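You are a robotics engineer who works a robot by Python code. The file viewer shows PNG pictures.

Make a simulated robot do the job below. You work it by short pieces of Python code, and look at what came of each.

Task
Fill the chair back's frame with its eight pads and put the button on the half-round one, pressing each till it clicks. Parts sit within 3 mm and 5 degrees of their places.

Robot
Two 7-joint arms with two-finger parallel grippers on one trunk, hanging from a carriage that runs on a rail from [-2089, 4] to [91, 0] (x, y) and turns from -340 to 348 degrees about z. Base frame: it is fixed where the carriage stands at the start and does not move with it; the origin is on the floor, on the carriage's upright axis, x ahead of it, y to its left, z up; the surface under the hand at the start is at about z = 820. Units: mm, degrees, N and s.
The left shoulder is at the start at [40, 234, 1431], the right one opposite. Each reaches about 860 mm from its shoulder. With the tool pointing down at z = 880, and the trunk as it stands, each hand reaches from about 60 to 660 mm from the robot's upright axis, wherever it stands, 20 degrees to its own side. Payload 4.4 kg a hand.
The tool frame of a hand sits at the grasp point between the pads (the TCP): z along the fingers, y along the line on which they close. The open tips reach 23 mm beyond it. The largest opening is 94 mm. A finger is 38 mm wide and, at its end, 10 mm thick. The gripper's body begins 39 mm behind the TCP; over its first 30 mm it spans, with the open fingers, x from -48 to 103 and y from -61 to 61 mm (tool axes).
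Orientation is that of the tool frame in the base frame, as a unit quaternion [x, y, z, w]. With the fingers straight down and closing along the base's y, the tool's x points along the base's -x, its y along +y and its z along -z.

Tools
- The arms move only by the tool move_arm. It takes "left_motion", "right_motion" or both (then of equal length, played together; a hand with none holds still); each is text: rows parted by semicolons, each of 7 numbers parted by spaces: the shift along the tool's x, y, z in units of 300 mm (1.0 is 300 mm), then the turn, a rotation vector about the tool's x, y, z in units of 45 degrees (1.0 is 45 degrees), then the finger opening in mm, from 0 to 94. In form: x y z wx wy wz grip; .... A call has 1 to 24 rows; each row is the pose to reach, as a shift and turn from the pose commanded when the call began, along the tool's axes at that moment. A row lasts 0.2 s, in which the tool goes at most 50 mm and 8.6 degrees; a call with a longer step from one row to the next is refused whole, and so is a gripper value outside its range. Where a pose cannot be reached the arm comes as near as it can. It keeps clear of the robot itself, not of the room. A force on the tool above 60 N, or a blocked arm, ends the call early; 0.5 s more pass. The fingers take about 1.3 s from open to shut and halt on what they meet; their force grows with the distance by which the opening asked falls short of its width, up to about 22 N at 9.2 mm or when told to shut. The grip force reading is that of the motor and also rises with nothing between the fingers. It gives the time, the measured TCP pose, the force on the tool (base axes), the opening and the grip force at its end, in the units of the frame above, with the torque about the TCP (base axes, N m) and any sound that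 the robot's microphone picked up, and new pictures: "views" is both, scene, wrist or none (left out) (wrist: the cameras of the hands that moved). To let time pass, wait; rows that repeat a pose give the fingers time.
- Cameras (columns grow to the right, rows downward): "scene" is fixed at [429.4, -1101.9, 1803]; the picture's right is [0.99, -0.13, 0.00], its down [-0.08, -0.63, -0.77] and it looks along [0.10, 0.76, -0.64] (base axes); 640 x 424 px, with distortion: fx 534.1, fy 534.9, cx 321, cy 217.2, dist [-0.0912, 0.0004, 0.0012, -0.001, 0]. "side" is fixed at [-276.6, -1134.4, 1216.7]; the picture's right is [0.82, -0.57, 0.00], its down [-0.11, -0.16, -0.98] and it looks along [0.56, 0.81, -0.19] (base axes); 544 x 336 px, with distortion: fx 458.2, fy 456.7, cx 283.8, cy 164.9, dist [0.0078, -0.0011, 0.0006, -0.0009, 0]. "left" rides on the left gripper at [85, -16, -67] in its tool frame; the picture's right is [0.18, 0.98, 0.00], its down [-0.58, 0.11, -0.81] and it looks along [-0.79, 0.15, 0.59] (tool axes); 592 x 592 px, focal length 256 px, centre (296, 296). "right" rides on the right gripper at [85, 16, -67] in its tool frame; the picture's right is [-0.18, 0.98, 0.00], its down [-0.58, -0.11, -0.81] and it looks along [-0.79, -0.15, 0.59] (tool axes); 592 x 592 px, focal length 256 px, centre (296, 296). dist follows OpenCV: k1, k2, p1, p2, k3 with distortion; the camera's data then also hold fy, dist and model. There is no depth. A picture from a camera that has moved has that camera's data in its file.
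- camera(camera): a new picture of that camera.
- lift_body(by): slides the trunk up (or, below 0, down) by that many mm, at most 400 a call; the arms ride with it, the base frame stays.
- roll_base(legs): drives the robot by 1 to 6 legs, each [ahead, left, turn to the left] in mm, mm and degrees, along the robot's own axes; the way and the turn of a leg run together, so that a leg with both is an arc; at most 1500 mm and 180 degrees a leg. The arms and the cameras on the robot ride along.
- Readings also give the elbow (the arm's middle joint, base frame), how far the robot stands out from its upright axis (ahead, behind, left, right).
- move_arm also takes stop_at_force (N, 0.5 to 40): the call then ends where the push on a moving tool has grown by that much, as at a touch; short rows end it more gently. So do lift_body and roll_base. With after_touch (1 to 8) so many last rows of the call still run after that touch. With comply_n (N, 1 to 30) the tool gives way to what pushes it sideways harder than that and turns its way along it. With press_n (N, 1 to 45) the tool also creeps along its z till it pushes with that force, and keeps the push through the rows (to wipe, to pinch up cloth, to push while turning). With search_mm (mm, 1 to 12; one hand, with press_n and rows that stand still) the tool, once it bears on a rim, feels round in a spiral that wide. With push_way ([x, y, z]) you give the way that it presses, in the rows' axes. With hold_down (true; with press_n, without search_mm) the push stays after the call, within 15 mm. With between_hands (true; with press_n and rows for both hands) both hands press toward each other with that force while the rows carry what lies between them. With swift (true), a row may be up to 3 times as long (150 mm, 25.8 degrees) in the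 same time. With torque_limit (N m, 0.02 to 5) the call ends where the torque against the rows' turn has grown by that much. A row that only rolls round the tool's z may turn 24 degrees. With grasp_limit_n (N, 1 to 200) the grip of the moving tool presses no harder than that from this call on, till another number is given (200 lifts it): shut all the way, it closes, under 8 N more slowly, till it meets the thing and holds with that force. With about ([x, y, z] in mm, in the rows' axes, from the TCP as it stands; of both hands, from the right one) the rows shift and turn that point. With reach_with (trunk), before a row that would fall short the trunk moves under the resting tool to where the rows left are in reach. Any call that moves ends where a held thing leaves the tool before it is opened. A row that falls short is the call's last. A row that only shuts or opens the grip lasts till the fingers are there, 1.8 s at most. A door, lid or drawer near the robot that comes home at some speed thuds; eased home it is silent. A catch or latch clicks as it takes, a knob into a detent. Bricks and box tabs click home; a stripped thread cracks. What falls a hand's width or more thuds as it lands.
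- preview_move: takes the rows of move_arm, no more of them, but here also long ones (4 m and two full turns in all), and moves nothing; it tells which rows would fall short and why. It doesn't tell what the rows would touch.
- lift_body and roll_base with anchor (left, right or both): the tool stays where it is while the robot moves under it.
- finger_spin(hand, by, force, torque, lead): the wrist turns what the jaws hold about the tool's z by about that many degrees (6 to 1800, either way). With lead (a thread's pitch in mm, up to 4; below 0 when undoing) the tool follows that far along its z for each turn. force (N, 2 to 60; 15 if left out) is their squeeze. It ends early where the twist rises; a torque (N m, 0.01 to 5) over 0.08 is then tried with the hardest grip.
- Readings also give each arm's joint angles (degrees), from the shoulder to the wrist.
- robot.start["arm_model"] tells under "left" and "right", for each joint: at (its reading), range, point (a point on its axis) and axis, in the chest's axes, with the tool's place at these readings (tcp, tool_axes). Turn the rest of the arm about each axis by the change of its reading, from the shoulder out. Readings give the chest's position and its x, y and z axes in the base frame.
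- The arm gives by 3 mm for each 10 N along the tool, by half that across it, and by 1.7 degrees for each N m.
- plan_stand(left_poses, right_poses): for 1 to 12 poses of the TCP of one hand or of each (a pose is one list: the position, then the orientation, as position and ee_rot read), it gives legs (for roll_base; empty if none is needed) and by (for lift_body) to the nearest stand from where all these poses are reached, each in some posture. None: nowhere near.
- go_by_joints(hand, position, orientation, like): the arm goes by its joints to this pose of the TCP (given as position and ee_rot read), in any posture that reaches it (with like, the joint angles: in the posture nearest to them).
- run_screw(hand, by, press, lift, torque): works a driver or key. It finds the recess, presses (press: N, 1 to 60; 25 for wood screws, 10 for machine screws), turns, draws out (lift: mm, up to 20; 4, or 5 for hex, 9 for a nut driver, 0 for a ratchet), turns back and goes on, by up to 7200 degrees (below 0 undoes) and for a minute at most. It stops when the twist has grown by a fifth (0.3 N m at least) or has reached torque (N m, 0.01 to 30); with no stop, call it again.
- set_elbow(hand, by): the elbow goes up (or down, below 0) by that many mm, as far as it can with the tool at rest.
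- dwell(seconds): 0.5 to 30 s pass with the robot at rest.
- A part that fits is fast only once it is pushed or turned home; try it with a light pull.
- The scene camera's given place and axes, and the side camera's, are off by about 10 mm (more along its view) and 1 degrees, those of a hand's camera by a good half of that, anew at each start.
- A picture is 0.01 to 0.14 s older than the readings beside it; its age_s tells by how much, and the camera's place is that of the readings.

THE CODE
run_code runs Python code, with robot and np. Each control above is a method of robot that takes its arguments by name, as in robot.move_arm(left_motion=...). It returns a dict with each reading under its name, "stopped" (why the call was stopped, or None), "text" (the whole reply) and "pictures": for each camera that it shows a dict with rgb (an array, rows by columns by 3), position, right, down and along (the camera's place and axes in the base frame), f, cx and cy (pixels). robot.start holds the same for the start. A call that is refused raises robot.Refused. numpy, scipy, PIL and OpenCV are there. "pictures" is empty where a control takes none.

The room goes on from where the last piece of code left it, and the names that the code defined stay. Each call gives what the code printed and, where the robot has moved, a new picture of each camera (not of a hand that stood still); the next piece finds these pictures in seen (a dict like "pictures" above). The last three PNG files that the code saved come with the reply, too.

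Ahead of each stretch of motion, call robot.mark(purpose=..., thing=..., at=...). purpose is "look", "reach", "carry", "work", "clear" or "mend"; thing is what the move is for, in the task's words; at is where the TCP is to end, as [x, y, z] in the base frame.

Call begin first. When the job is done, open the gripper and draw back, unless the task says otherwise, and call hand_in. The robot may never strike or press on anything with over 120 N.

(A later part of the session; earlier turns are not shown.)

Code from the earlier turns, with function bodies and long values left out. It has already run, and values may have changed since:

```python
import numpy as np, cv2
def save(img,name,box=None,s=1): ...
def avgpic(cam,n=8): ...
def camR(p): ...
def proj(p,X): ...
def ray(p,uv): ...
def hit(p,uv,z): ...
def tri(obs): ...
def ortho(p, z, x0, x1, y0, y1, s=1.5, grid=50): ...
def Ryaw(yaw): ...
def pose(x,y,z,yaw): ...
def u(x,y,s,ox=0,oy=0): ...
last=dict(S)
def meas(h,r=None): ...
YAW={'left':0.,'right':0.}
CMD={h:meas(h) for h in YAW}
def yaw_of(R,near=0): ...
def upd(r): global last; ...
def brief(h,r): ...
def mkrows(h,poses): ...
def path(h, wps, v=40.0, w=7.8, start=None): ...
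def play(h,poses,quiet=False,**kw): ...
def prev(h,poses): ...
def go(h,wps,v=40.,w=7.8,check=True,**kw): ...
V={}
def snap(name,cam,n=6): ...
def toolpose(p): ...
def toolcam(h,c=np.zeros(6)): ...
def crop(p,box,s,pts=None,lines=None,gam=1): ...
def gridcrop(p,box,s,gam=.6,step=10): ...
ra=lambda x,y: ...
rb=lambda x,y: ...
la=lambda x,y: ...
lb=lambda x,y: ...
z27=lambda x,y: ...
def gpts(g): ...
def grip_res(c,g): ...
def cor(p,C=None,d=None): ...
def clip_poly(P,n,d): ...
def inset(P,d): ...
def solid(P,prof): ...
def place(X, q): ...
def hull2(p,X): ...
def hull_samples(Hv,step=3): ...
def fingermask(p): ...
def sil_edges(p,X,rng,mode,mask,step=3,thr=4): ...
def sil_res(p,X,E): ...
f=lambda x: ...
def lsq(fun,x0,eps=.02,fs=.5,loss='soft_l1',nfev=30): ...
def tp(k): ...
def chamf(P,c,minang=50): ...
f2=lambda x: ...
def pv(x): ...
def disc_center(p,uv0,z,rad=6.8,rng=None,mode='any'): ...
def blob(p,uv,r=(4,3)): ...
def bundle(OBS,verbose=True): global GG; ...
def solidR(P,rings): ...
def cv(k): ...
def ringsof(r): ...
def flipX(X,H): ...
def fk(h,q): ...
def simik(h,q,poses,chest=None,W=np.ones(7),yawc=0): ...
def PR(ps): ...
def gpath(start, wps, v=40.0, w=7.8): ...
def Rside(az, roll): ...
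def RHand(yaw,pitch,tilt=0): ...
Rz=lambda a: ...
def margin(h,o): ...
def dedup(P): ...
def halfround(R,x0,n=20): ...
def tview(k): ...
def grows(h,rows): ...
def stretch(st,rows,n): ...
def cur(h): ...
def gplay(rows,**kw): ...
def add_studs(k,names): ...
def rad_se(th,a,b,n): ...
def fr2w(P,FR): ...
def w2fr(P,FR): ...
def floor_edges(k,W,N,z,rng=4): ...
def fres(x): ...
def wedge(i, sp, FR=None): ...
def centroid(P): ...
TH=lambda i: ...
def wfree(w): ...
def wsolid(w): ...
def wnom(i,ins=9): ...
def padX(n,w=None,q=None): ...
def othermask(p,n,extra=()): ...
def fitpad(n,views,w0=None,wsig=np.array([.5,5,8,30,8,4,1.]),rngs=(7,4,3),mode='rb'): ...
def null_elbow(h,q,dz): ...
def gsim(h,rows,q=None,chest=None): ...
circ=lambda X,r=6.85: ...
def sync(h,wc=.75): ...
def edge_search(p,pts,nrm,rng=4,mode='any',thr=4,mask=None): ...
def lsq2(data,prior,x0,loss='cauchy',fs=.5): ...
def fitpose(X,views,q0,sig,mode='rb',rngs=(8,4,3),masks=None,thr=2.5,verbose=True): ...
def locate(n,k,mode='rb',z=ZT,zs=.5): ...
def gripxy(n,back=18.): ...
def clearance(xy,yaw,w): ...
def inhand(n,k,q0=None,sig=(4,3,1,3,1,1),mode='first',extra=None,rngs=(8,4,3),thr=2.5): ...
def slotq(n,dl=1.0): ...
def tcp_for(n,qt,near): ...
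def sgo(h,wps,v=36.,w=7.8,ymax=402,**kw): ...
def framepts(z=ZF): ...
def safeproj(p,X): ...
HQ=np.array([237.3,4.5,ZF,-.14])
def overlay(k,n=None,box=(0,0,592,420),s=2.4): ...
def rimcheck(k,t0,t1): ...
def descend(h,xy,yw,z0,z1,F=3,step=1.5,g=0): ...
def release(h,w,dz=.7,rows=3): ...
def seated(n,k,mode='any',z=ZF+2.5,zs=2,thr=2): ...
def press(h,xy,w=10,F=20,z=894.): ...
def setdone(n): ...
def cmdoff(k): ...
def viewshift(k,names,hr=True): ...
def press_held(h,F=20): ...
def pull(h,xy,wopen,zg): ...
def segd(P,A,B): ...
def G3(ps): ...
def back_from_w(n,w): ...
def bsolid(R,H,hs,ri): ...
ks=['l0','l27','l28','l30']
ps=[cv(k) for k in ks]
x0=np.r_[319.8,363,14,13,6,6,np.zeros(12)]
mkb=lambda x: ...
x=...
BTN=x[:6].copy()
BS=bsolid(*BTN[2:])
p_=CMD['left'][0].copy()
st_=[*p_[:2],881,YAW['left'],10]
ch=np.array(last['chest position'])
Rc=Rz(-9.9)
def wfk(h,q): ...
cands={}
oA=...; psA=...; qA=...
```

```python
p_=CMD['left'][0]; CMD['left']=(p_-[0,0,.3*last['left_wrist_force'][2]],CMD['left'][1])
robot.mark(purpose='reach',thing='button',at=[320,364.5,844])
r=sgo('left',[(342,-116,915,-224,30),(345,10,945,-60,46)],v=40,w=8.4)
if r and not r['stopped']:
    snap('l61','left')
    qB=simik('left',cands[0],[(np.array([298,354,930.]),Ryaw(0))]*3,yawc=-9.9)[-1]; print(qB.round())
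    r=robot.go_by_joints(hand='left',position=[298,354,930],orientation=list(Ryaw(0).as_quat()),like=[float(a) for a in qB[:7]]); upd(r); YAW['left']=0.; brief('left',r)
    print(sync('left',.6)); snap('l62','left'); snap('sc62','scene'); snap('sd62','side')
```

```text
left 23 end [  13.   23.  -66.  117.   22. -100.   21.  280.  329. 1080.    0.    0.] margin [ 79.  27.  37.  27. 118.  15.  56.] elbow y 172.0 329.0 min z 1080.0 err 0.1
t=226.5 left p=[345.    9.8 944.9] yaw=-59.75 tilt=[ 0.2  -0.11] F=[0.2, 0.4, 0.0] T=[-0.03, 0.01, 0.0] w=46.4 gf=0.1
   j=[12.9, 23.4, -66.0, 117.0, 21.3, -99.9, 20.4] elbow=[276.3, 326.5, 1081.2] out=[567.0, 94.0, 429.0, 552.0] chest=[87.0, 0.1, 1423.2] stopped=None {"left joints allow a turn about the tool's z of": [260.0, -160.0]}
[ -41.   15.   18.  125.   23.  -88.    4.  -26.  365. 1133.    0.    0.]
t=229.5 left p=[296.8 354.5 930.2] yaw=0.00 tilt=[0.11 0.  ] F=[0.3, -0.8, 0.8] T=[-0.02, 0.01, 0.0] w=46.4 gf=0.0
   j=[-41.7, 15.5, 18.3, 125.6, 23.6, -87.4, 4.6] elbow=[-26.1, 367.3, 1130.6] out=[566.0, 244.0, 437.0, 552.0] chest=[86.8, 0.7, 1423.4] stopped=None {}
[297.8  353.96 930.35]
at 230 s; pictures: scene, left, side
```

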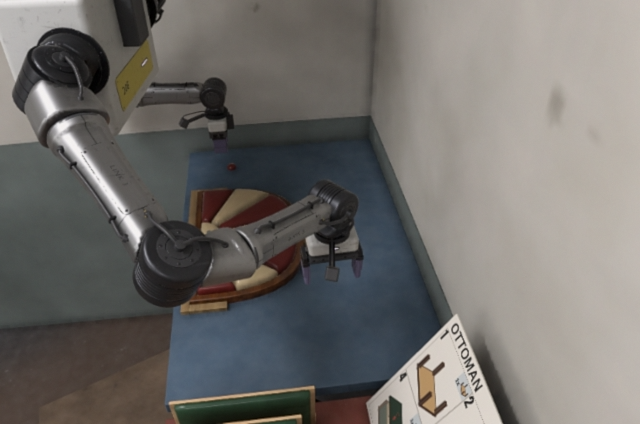

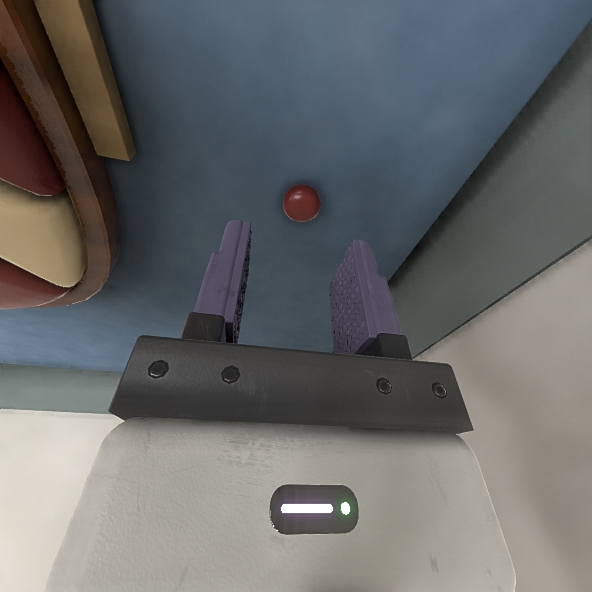

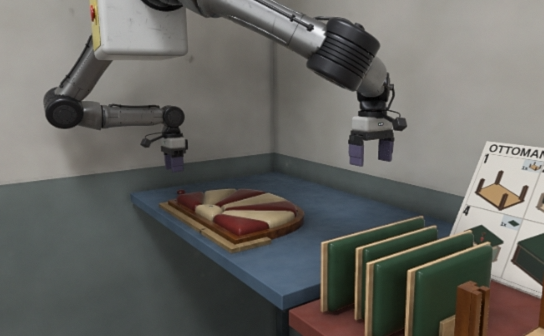

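```python
q,_=fitpose(BS,[cv('l62')],[320,364.5,820.3,0],[5,5,.3,.01],mode='first',rngs=(5,3))
do,dy=cmdoff('l62'); g=q[:2]+do[:2]; print(do,g)
r=sgo('left',[(*(g-[2,1]),880,0,44),(*g,850,0,44)],v=24)
if r:
    r=descend('left',g,0,850,838,F=2.5,step=1.3,g=44)
    snap('l63','left'); tp('l63'); p=tview('l63')
    x0=np.r_[0,0,BTN[2:],-23.]; x=x0.copy(); mkb=lambda x:bsolid(*x[2:6])+[x[0],x[1],x[6]]
    for rng in(6,3,3):
        E=sil_edges(p,mkb(x),rng,'first',fingermask(p),step=1.5,thr=2)
        x=lsq2(lambda x:sil_res(p,mkb(x),E),lambda x:(x-x0)/[5,5,1,2,2,3,.5],x).x
    print(x); save(crop(p,(210,200,400,340),7,lines=[hull2(p,mkb(x))[0]],gam=.6),'a.png')
```

```text
fit [323.67 362.39 820.3   -0.  ] n [40] med 0.21
[-0.67  0.36 -1.2 ] [323.01 362.75]
left 6 end [ -34.   15.   14.  109.   21.  -78.    2.   11.  360. 1109.    0.    0.] margin [ 26.  38. 129.  20. 141.  28. 167.] elbow y 360.0 369.0 min z 1109.0 err 0.1
t=231.2 left p=[323.2 363.6 850.5] yaw=0.00 tilt=[0. 0.] F=[0.5, 0.5, 0.1] T=[-0.01, 0.0, -0.02] w=43.2 gf=0.0
   j=[-34.4, 15.7, 14.4, 108.5, 21.5, -77.7, 1.5] elbow=[9.6, 360.4, 1108.9] out=[566.0, 203.0, 451.0, 552.0] chest=[86.7, 0.7, 1423.4] stopped=None {"left joints allow a turn about the tool's z of": [240.0, -90.0]}
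t=233.2 left p=[322.8 363.2 842.4] yaw=0.00 tilt=[0. 0.] F=[0.0, 0.0, 0.0] T=[0.02, -0.06, 0.01] w=43.2 gf=0.1
   j=[-34.0, 15.5, 14.0, 107.3, 21.2, -76.7, 1.3] elbow=[11.6, 358.9, 1110.1] out=[567.0, 201.0, 451.0, 552.0] chest=[86.8, 0.7, 1423.4] stopped=stopped in row 8 (left hand): the force on the tool changed by as much as was asked; the commanded pose now lies on the row's line, as far along as the tool got {"left joints allow a turn about the tool's z of": [240.0, -90.0], 'stopped in row 8 (left hand)': "the force on the tool changed by as much as was asked; the commanded pose now lies on the row's line, as far along as the tool got"}
l63 cam-derived [323.99 363.62 843.2 ] -0.12 [-0.03 -0.17] cmd [323.01 362.75 842.18]
[ -0.6   -0.14  14.98  11.09   4.78   6.93 -23.04]
at 233 s; pictures: scene, left, side, a.png
```

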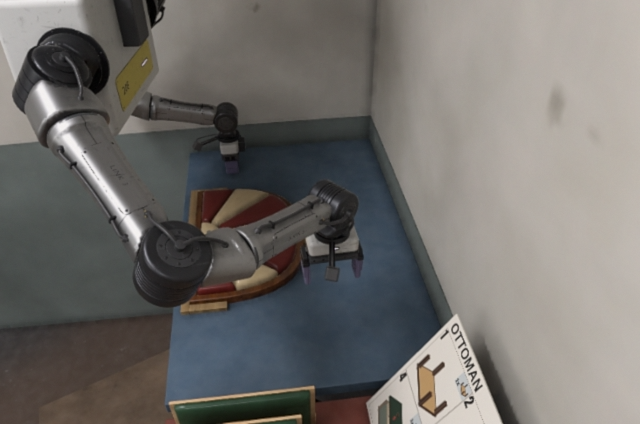

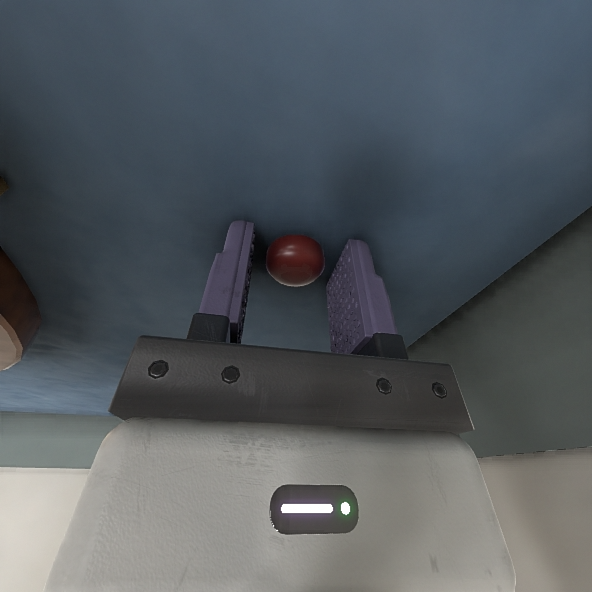

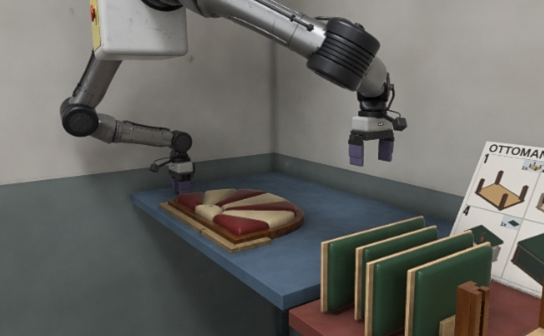

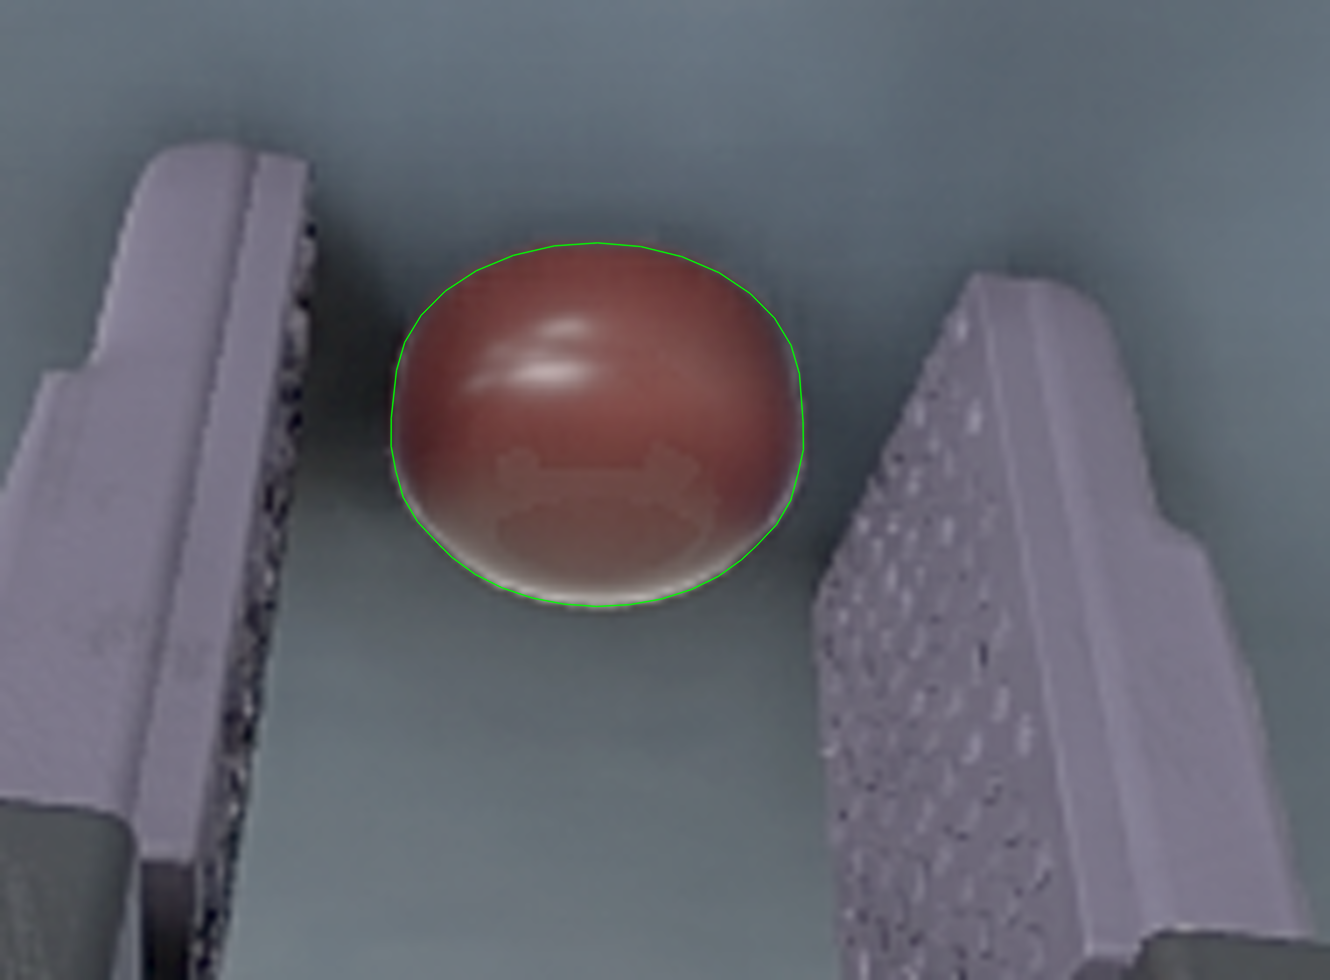

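```python
import inspect
robot.mark(purpose='reach',thing='button',at=[323.0,362.8,842.5])
r=play('left',[(323.0,362.75,842.5,0,0)]*2,grasp_limit_n=14)
print(r['text'])
snap('bg1','left')
save(crop(V['bg1'],(196,196,416,416),4),'a.png')
```

```text
t=234.5 left p=[322.8 363.4 842.4] yaw=0.00 tilt=[0. 0.] F=[-0.3, -1.1, 0.2] T=[0.02, -0.03, -0.02] w=27.9 gf=12.4
   j=[-34.0, 15.6, 14.0, 107.3, 21.2, -76.7, 1.3] elbow=[11.6, 358.9, 1110.1] out=[567.0, 201.0, 451.0, 552.0] chest=[86.8, 0.7, 1423.4] stopped=None {"left joints allow a turn about the tool's z of": [240.0, -90.0]}
time_s: 234.5
left_position: [322.8, 363.4, 842.4]
left_ee_rot: [0.0, 1.0, 0.0, 0.0]
left_wrist_force: [-0.3, -1.1, 0.2]
left_ft_torque: [0.02, -0.03, -0.02]
left_grip_width: 27.9
left_grip_force: 12.4
left_joint angles: [-34.0, 15.6, 14.0, 107.3, 21.2, -76.7, 1.3]
left_elbow: [11.6, 358.9, 1110.1]
right_position: [540.3, -330.9, 1032.8]
right_ee_rot: [0.722, -0.692, -0.003, -0.002]
right_wrist_force: [0.1, 0.5, 1.0]
right_ft_torque: [-0.01, -0.01, -0.02]
right_grip_width: 91.7
right_grip_force: 0.0
right_joint angles: [52.9, 44.2, -74.3, 95.6, 63.4, -81.5, -52.7]
right_elbow: [276.5, -513.9, 1253.9]
left joints allow a turn about the tool's z of: [240.0, -90.0]
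trunk travel left (down, up): [-560.0, 210.0]
robot x, y, heading: [87.2, 0.0, -9.8]
stands out: [567.0, 201.0, 451.0, 552.0]
chest position: [86.8, 0.7, 1423.4]
chest axes: [[0.985, -0.1725, 0.0], [0.1725, 0.985, 0.0], [0.0, 0.0, 1.0]]
at 235 s; pictures: scene, left, side, a.png
```

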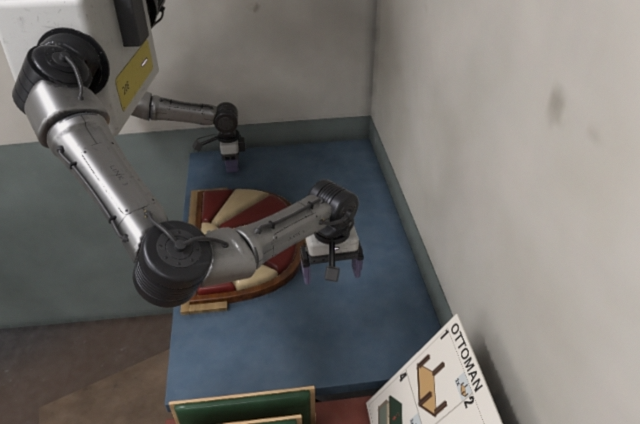

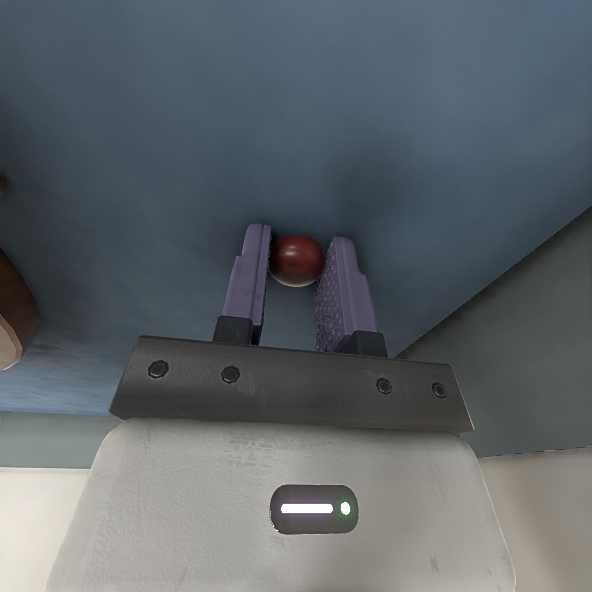

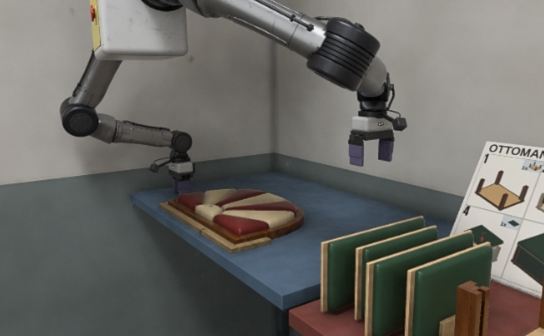

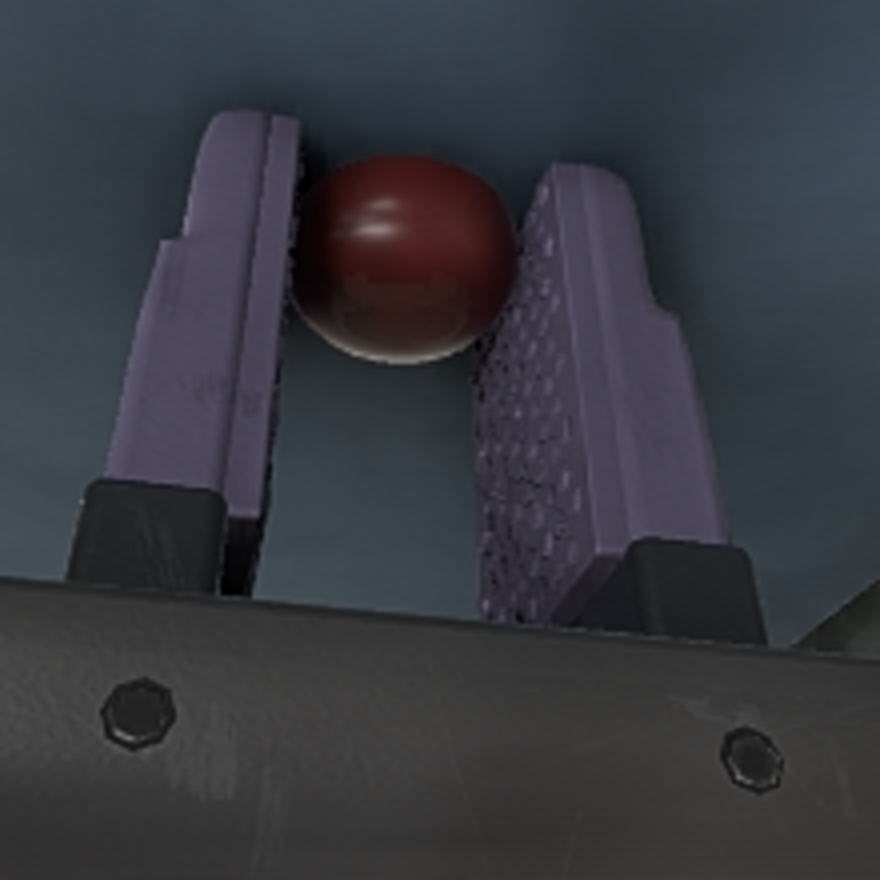

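```python
robot.mark(purpose='carry',thing='button',at=[262.1,4.5,890])
r=play('left',[(323.0,362.75,z,0,0) for z in (845,850,856,860)])
snap('bg2','left')
tv=tview('bg2')
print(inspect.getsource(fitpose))
print(type(BS), np.shape(BS))
a=crop(V['bg1'],(236,206,366,316),5); b=crop(V['bg2'],(236,206,366,316),5)
save(np.hstack([np.array(a),np.array(b)]),'a.png')
```

```text
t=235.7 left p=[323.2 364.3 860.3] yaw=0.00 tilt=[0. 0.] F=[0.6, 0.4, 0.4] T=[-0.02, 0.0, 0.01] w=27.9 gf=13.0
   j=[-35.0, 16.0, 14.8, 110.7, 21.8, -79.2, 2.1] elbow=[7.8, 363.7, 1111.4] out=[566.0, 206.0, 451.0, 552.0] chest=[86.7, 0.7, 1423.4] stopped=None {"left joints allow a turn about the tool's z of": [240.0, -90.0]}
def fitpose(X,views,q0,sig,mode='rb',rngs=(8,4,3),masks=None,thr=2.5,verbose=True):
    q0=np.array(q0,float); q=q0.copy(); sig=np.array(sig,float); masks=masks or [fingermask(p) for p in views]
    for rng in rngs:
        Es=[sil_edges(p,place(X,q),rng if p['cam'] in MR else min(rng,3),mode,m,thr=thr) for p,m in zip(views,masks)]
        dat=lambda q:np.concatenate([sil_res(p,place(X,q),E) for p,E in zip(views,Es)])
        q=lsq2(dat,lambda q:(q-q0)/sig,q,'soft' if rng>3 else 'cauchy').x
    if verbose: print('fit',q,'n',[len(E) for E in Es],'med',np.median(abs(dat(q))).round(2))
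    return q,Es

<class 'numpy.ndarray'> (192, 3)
at 236 s; pictures: scene, left, side, a.png
```

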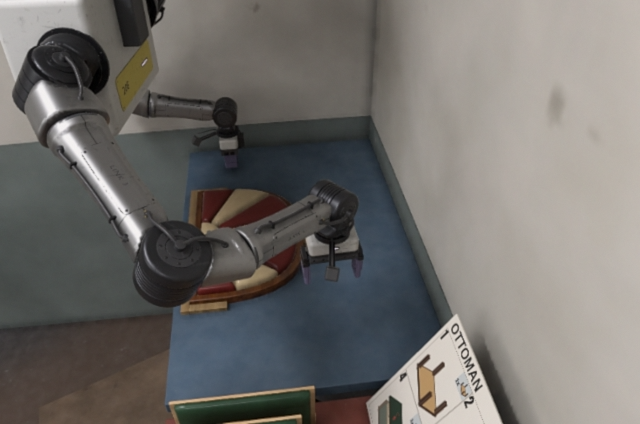

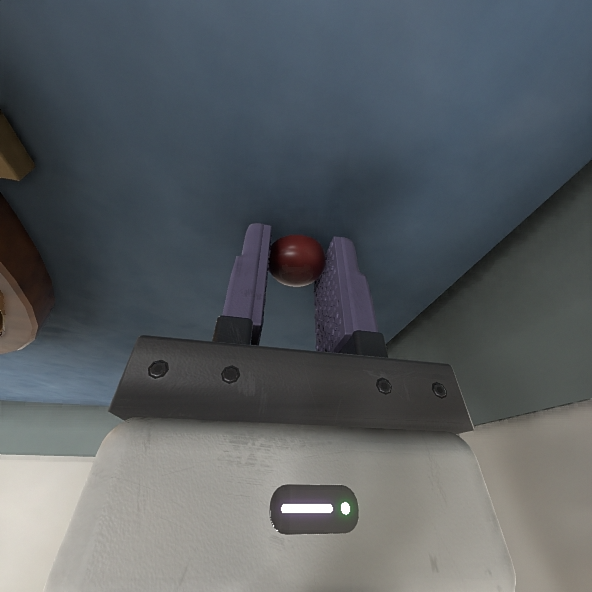

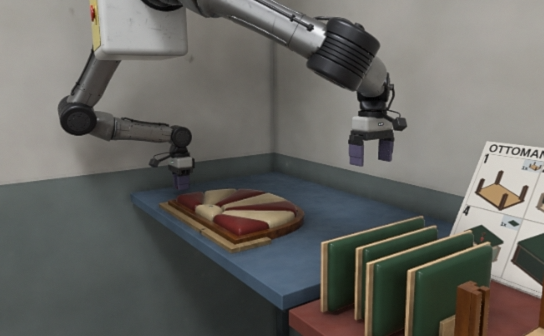

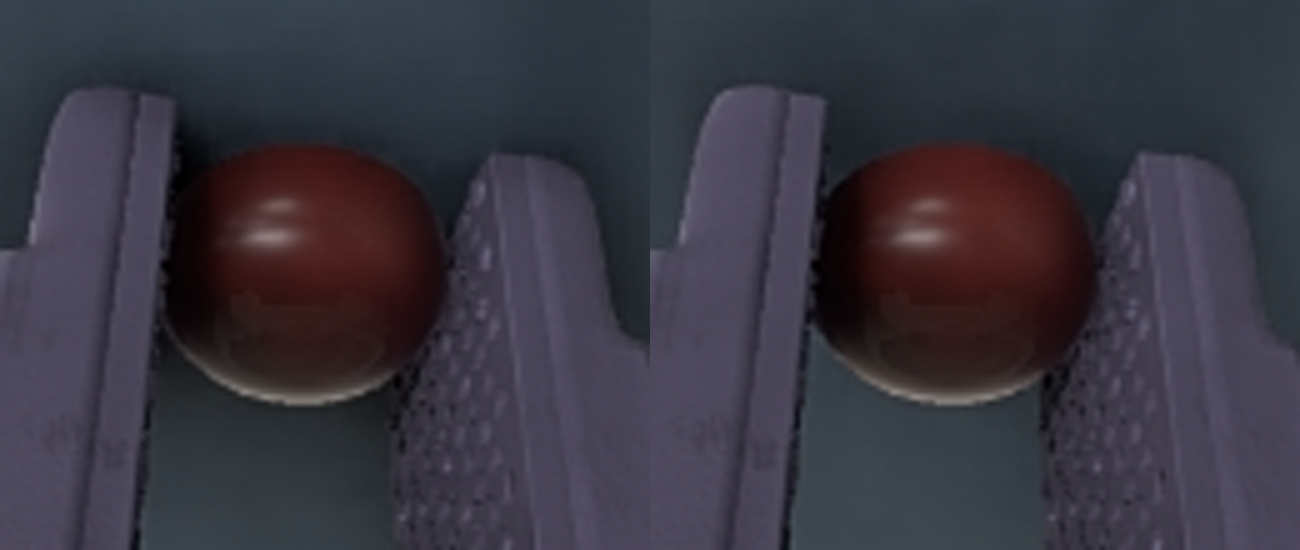

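```python
qb,_=fitpose(BS,[tview('bg2')],[-.6,-.1,-23,0,0,0][:len(HQ)],[3,3,.3,.01,.01,.01][:len(HQ)],mode='rb',rngs=(3,2))
print(HQ)
wps=[(318,350,908,0,0),(285,150,926,-20,0),(262.6,4.3,922,-35,0)]
ps=path('left',wps,34,7.8); print(np.round(ps,1))
o=gsim('left',PR(ps))
print(np.round(o[::2],1))
print(prev('left',ps))
```

```text
fit [ -0.73   0.25 -22.86   0.  ] n [32] med 0.52
[237.3    4.5  832.6   -0.14]
[[321.9 360.9 874.4   0.    0. ]
 [319.3 353.9 902.6   0.    0. ]
 [312.5 326.1 915.   -1.4   0. ]
 [307.  294.4 919.4  -4.4   0. ]
 [302.  262.5 922.2  -7.8   0. ]
 [297.1 230.4 924.1 -11.3   0. ]
 [292.4 198.3 925.3 -14.9   0. ]
 [287.5 166.2 925.9 -18.3   0. ]
 [282.5 134.2 926.  -21.6   0. ]
 [277.5 102.1 925.8 -24.9   0. ]
 [272.5  70.  925.2 -28.2   0. ]
 [267.6  37.9 924.1 -31.5   0. ]
 [264.3  15.5 922.8 -33.8   0. ]
 [262.6   4.3 922.  -35.    0. ]]
left 14 end [ -27.   -2.  -35.  118.  -17.  -96.    4.   16.  218. 1079.    0.    0.] margin [ 28.  21. 112.  15. 142.  19. 165.] elbow y 218.0 367.0 min z 1079.0 err 0.0
[[ -35.6   16.    15.   113.4   21.8  -81.2    2.9    4.5  365.5 1114.8    0.     0. ]
 [ -37.8   14.5   12.9  123.4   19.3  -87.7    6.   -10.1  357.8 1119.5    0.     0. ]
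 [ -37.5   12.     3.6  127.7   11.7  -90.1    6.6  -15.   337.1 1114.     0.     0. ]
 [ -35.9    9.3   -6.8  129.1    3.5  -92.3    6.2  -13.   313.8 1105.4    0.     0. ]
 [ -33.5    6.1  -17.2  127.9   -4.5  -94.1    5.7   -7.   286.  1095.7    0.     0. ]
 [ -30.6    2.3  -26.7  124.3  -11.5  -95.5    5.     2.4  254.2 1086.6    0.     0. ]
 [ -27.7   -1.4  -33.8  119.3  -16.1  -96.1    4.5   13.1  224.8 1080.3    0.     0. ]]
every row is in reach
at 236 s; pictures: scene, side
```

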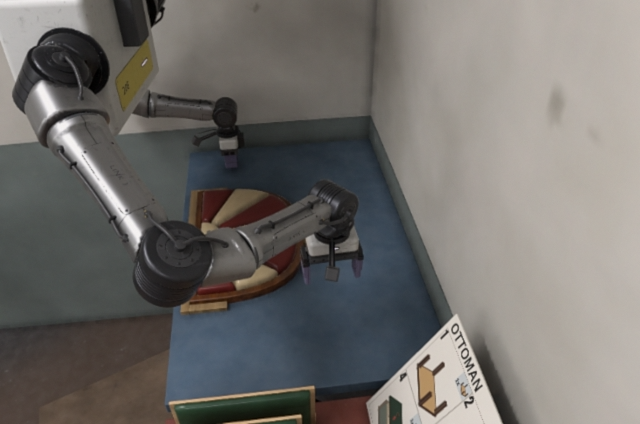

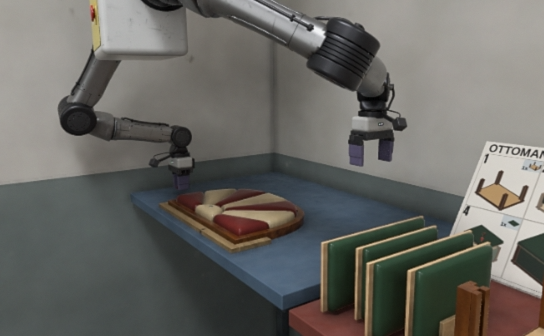

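```python
wps=[(320,350,908,0,0),(292,150,926,-20,0),(262.6,4.0,922,-35,0)]
r=sgo('left',wps,34,7.8)
snap('bp1','left')
p=cv('bp1')
uv=proj(p,np.array([262.1,4.5,866.7])); print(uv)
print(cmdoff('bp1'))
save(crop(V['bp1'],(196,150,416,330),5),'a.png')
```

```text
left 14 end [ -27.   -2.  -35.  118.  -17.  -96.    5.   18.  220. 1078.    0.    0.] margin [ 29.  21. 112.  15. 142.  19. 165.] elbow y 220.0 368.0 min z 1078.0 err 0.0
t=238.9 left p=[263.1   3.2 921.7] yaw=-34.69 tilt=[0.07 0.22] F=[-0.2, -0.2, -0.1] T=[-0.05, -0.01, 0.0] w=27.9 gf=13.3
   j=[-26.9, -1.7, -35.4, 118.1, -16.8, -96.3, 5.1] elbow=[16.9, 218.0, 1077.2] out=[566.0, 184.0, 301.0, 552.0] chest=[86.8, 0.7, 1423.6] stopped=None {"left joints allow a turn about the tool's z of": [290.0, -20.0]}
[296.83 215.69]
(array([-1.36,  1.31,  0.8 ]), np.float64(-0.3504021498325187))
at 239 s; pictures: scene, left, side, a.png
```

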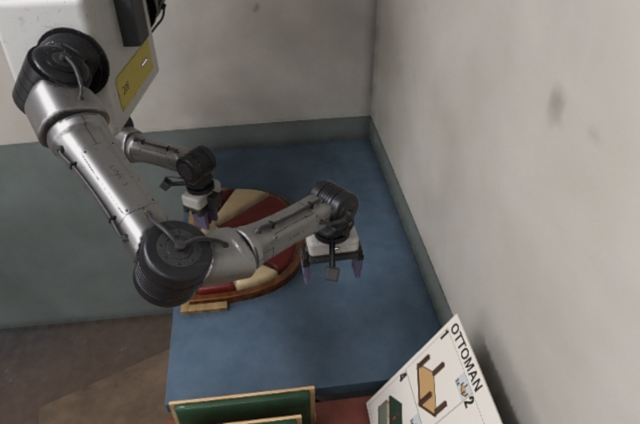

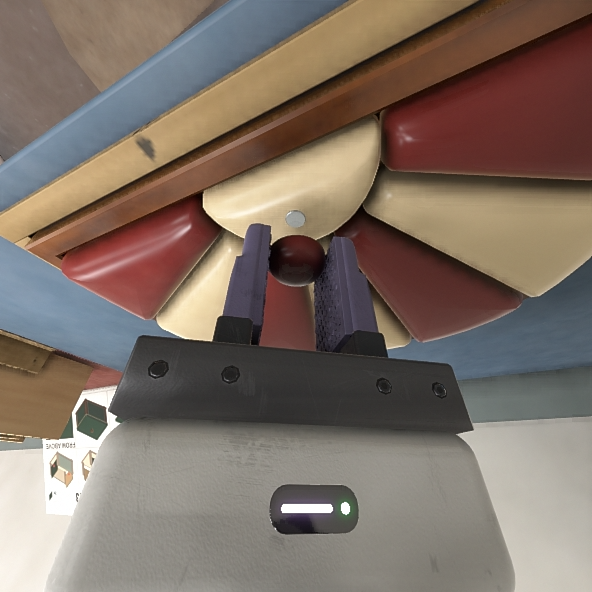

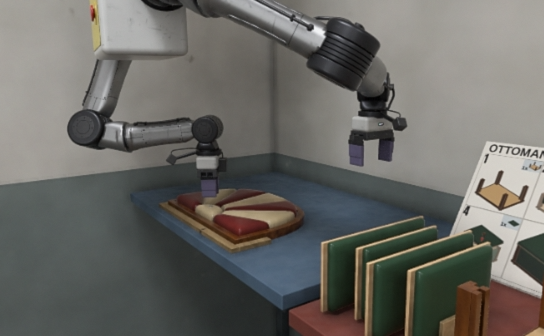

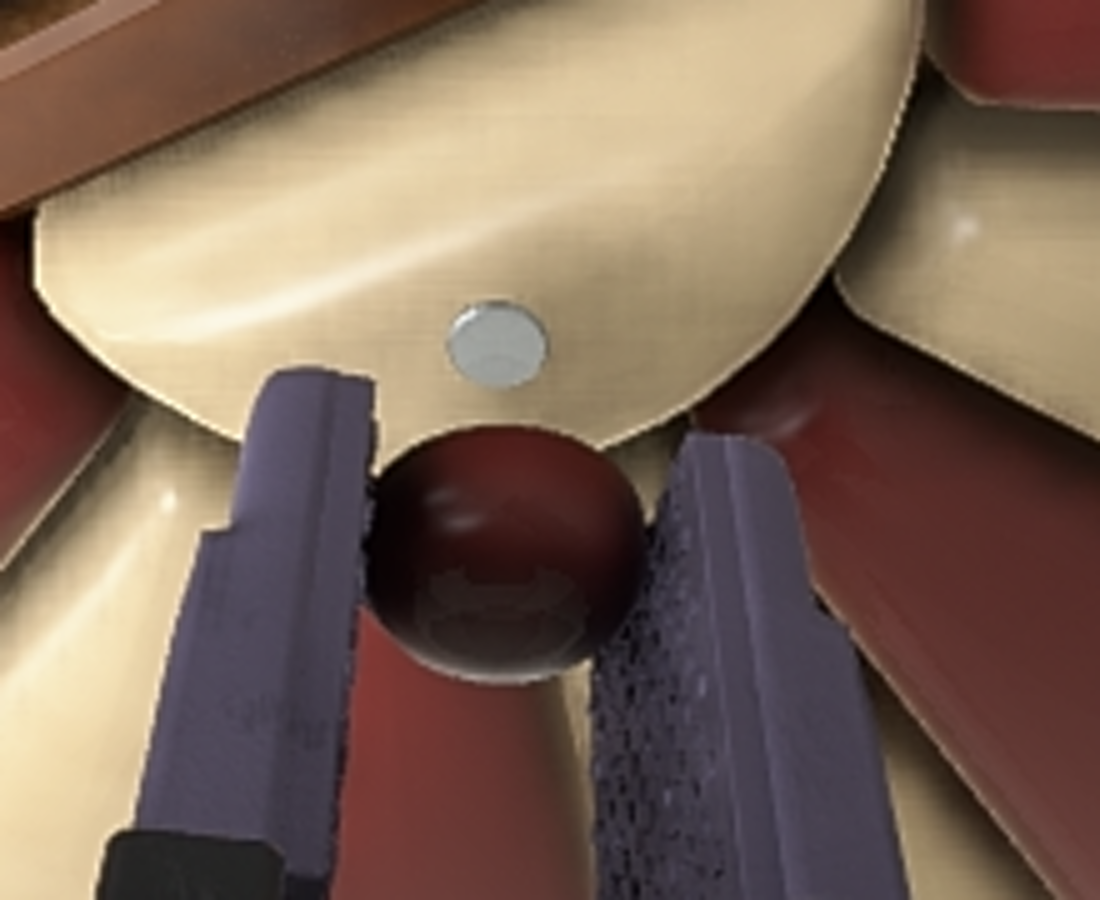

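```python
p=cv('bp1'); tv=tview('bp1')
t,R=toolpose(V['bp1']); print('tool by cam',t, 'reading',V['bp1']['tp'],'cmd',CMD['left'][0])
for z in (865,866.7,868,869.5):
    uv,rad=disc_center(p,(295.5,218.7),z,5.9)
    print(z,uv,rad,hit(p,[uv],z)[0], 'tool frame',hit(tv,[uv],z-t[2])[0])
qb,_=fitpose(BS,[tv],[-.6,-.1,-23,0],[3,3,.3,.01],mode='any',rngs=(3,2))
# earlier views of the socket
for k in V:
    if V[k]['cam'] in('left','right') and 'tp' in V[k]:
        pass
print(list(V.keys()))
save(crop(V['bp1'],(275,200,315,236),24),'a.png')
```

```text
tool by cam [263.96   2.69 921.2 ] reading [263.1   3.2 921.7] cmd [262.6   4.  922. ]
865 [294.76 219.43] 5.788275195037564 [265.25   1.79 865.  ] tool frame [  1.48  -0.23 -56.2 ]
866.7 [294.58 219.11] 5.844537567131955 [263.8    2.32 866.7 ] tool frame [ -0.    -0.61 -54.5 ]
868 [294.58 219.11] 5.784202666455813 [262.89   2.73 868.  ] tool frame [ -0.98  -0.78 -53.2 ]
869.5 [294.58 219.11] 5.7145903309959944 [261.84   3.2  869.5 ] tool frame [ -2.11  -0.98 -51.7 ]
fit [ -0.84   0.48 -22.93  -0.  ] n [31] med 0.2
['sc0', 'sd0', 'l0', 'r0', 'r1', 'sc1', 'sd1', 'r2', 'sc2', 'sd2', 'r3', 'r4', 'sc4', 'sd4', 'r5', 'l5', 'sc5', 'r6', 'r7', 'l8', 'r8', 'l9', 'r9', 'l10', 'r10', 'r11', 'l12', 'r12', 'r13', 'r14', 'r15', 'r16', 'r17', 'sc17', 'l17', 'l18', 'l19', 'l20', 'l21', 'l22', 'l23', 'l24', 'l25', 'l26', 'l27', 'l28', 'l29', 'l30', 'l31', 'l32', 'r33', 'l33', 'r34', 'r35', 'r36', 'r37', 'r38', 'l39', 'r39', 'l40', 'l41', 'l42', 'l43', 'r43', 'r44', 'sc44', 'r45', 'r46', 'r47', 'r48', 'r49', 'sc49', 'sd49', 'r50', 'r51', 'r52', 'r53', 'r54', 'r55', 'l55', 'l56', 'l57', 'l58', 'l59', 'l60', 'l61', 'l62', 'sc62', 'sd62', 'l63', 'bg1', 'bg2', 'bp1']
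at 239 s; pictures: a.png
```

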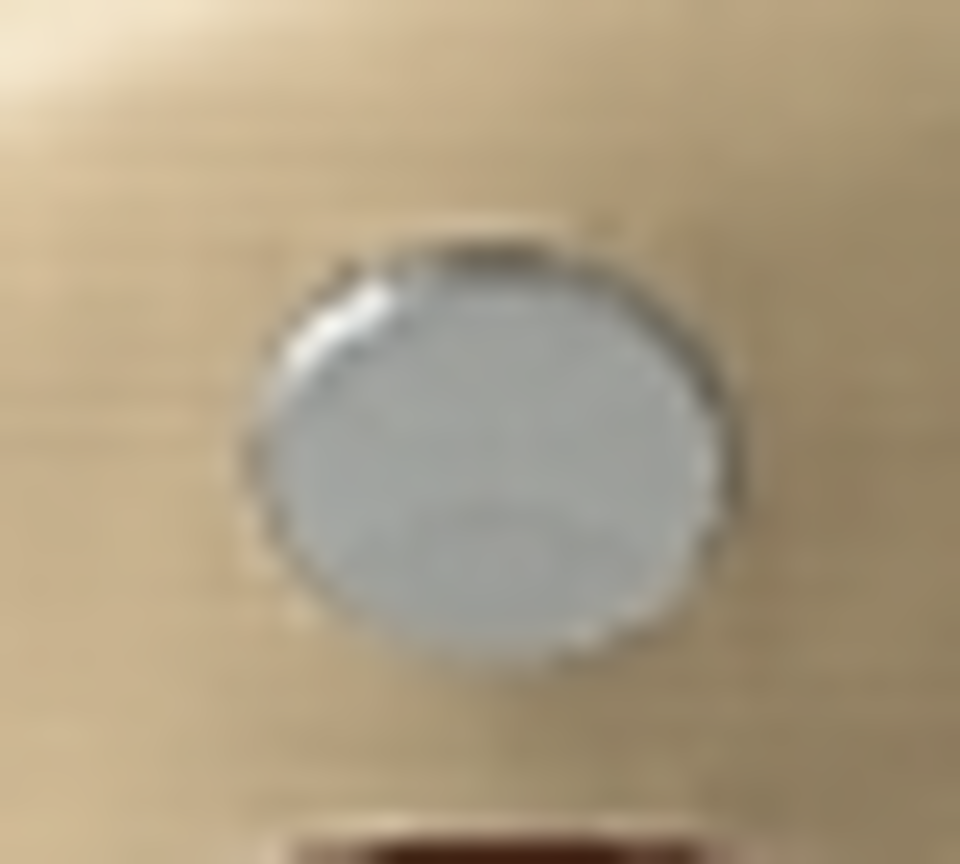

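```python
bxy=(262.5,3.0)
robot.mark(purpose='carry',thing='button',at=[262.5,3.0,890])
r=play('left',[(262.57,3.6,916,-35,0),(262.5,3.1,906,-35,0),(*bxy,899,-35,0)])
snap('bp2','left'); print(cmdoff('bp2'))
r=descend('left',bxy,-35,899,884,F=2.5,step=1.0)
print(r['text'])
print(CMD['left'][0])
snap('bp3','left')
a=crop(V['bp2'],(226,186,376,316),4); b=crop(V['bp3'],(226,186,376,316),4)
save(np.hstack([np.array(a),np.array(b)]),'a.png')
qb,_=fitpose(BS,[tview('bp3')],[-.8,.4,-23,0],[3,3,.3,.01],mode='any',rngs=(3,2))
```

```text
t=239.7 left p=[263.1   3.2 898. ] yaw=-34.66 tilt=[0.14 0.08] F=[-0.8, 0.2, -0.1] T=[-0.01, 0.01, 0.02] w=27.9 gf=13.0
   j=[-26.5, -1.5, -34.7, 114.1, -16.1, -92.5, 5.9] elbow=[21.3, 220.6, 1076.8] out=[567.0, 181.0, 301.0, 552.0] chest=[86.8, 0.7, 1423.6] stopped=None {"left joints allow a turn about the tool's z of": [290.0, -20.0]}
(array([-1.38,  0.71,  0.7 ]), np.float64(-0.3126433428857638))
t=242.4 left p=[262.7   2.1 890.7] yaw=-34.69 tilt=[0.25 0.04] F=[-0.1, 0.5, 1.0] T=[0.01, -0.01, -0.05] w=27.9 gf=13.5
   j=[-26.4, -1.4, -34.5, 112.9, -15.9, -91.3, 6.1] elbow=[19.1, 220.4, 1076.6] out=[567.0, 180.0, 301.0, 552.0] chest=[86.8, 0.7, 1423.6] stopped=stopped in row 11 (left hand): the force on the tool changed by as much as was asked; the commanded pose now lies on the row's line, as far along as the tool got {"left joints allow a turn about the tool's z of": [290.0, -20.0], 'stopped in row 11 (left hand)': "the force on the tool changed by as much as was asked; the commanded pose now lies on the row's line, as far along as the tool got"}
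time_s: 242.4
left_position: [262.7, 2.1, 890.7]
left_ee_rot: [0.298, 0.954, 0.001, 0.002]
left_wrist_force: [-0.1, 0.5, 1.0]
left_ft_torque: [0.01, -0.01, -0.05]
left_grip_width: 27.9
left_grip_force: 13.5
left_joint angles: [-26.4, -1.4, -34.5, 112.9, -15.9, -91.3, 6.1]
left_elbow: [19.1, 220.4, 1076.6]
right_position: [540.3, -330.9, 1032.8]
right_ee_rot: [0.722, -0.692, -0.003, -0.002]
right_wrist_force: [0.1, -0.6, -0.2]
right_ft_torque: [-0.03, -0.01, -0.01]
right_grip_width: 91.7
right_grip_force: 0.1
right_joint angles: [52.9, 44.2, -74.3, 95.6, 63.4, -81.4, -52.7]
right_elbow: [276.5, -513.9, 1253.9]
left joints allow a turn about the tool's z of: [290.0, -20.0]
trunk travel left (down, up): [-560.0, 210.0]
robot x, y, heading: [87.2, 0.0, -9.8]
stands out: [567.0, 180.0, 301.0, 552.0]
chest position: [86.8, 0.7, 1423.6]
chest axes: [[0.985, -0.1725, 0.0], [0.1725, 0.985, 0.0], [0.0, 0.0, 1.0]]
stopped in row 11 (left hand): the force on the tool changed by as much as was asked; the commanded pose now lies on the row's line, as far along as the tool got
[262.5    3.   891.18]
fit [ -1.     0.37 -22.92   0.  ] n [31] med 0.31
at 242 s; pictures: scene, left, side, a.png
```

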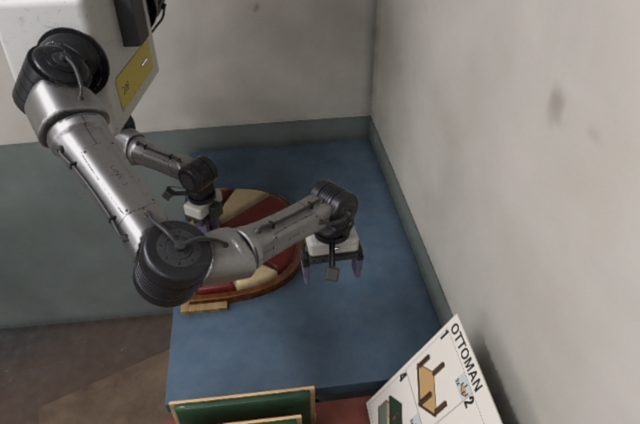

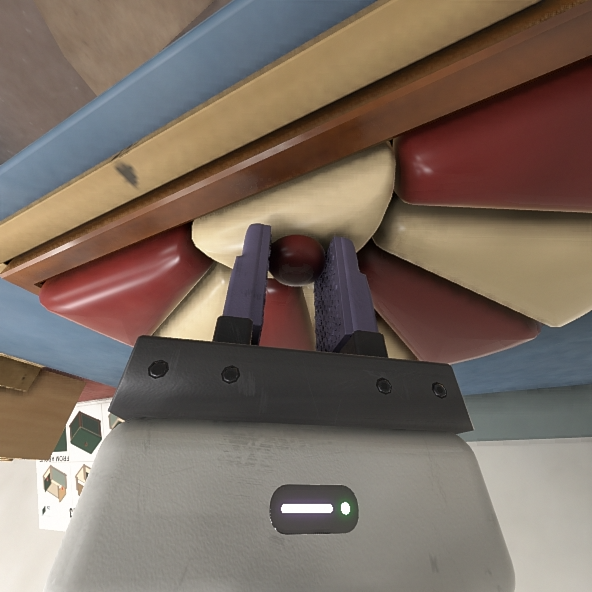

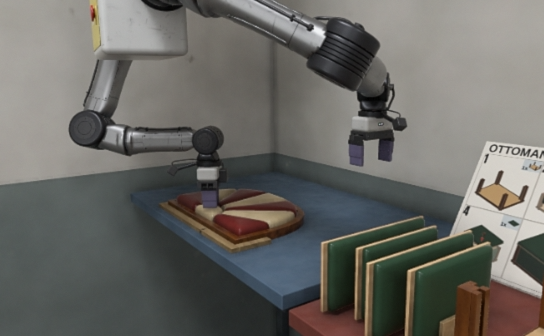

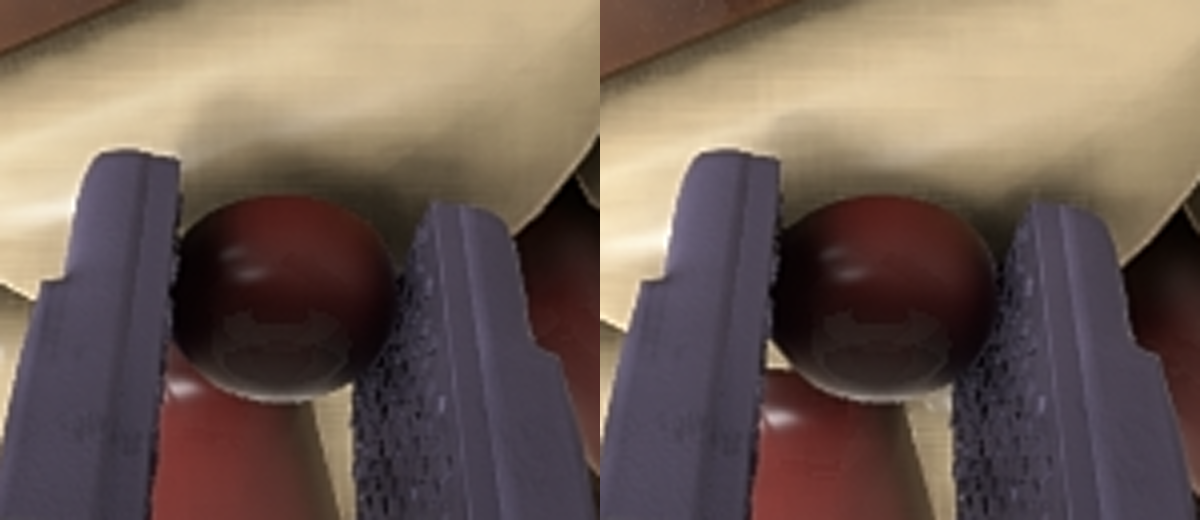

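```python
robot.mark(purpose='work',thing='button',at=[262.5,3.0,888.5])
r,zz=press_held('left',16)
print(r.get('heard'),zz,CMD['left'][0])
snap('bp4','left')
a=crop(V['bp3'],(226,186,376,316),4); b=crop(V['bp4'],(226,186,376,316),4)
save(np.hstack([np.array(a),np.array(b)]),'a.png')
qb,_=fitpose(BS,[tview('bp4')],[-.8,.4,-23,0],[3,3,.3,.01],mode='any',rngs=(3,2))
```

```text
t=243.7 left p=[265.3   2.2 889.8] yaw=-34.66 tilt=[ 0.33 -0.1 ] F=[2.6, 0.1, 13.6] T=[0.03, -0.02, -0.03] w=28.3 gf=13.5
   j=[-26.3, -1.4, -34.4, 112.4, -15.8, -90.6, 6.2] elbow=[24.3, 222.6, 1079.0] out=[567.0, 179.0, 301.0, 552.0] chest=[87.7, -0.7, 1422.8] stopped=None {'left_mean force': [1.76, 0.21, 12.25], 'right_mean force': [-0.01, -0.13, -0.04], "left joints allow a turn about the tool's z of": [290.0, -20.0], 'heard': 'snap'}
snap 889.3419953593409 [262.5    3.   885.26]
fit [  0.06   0.24 -22.92   0.  ] n [31] med 0.41
at 244 s; pictures: scene, side, a.png
```

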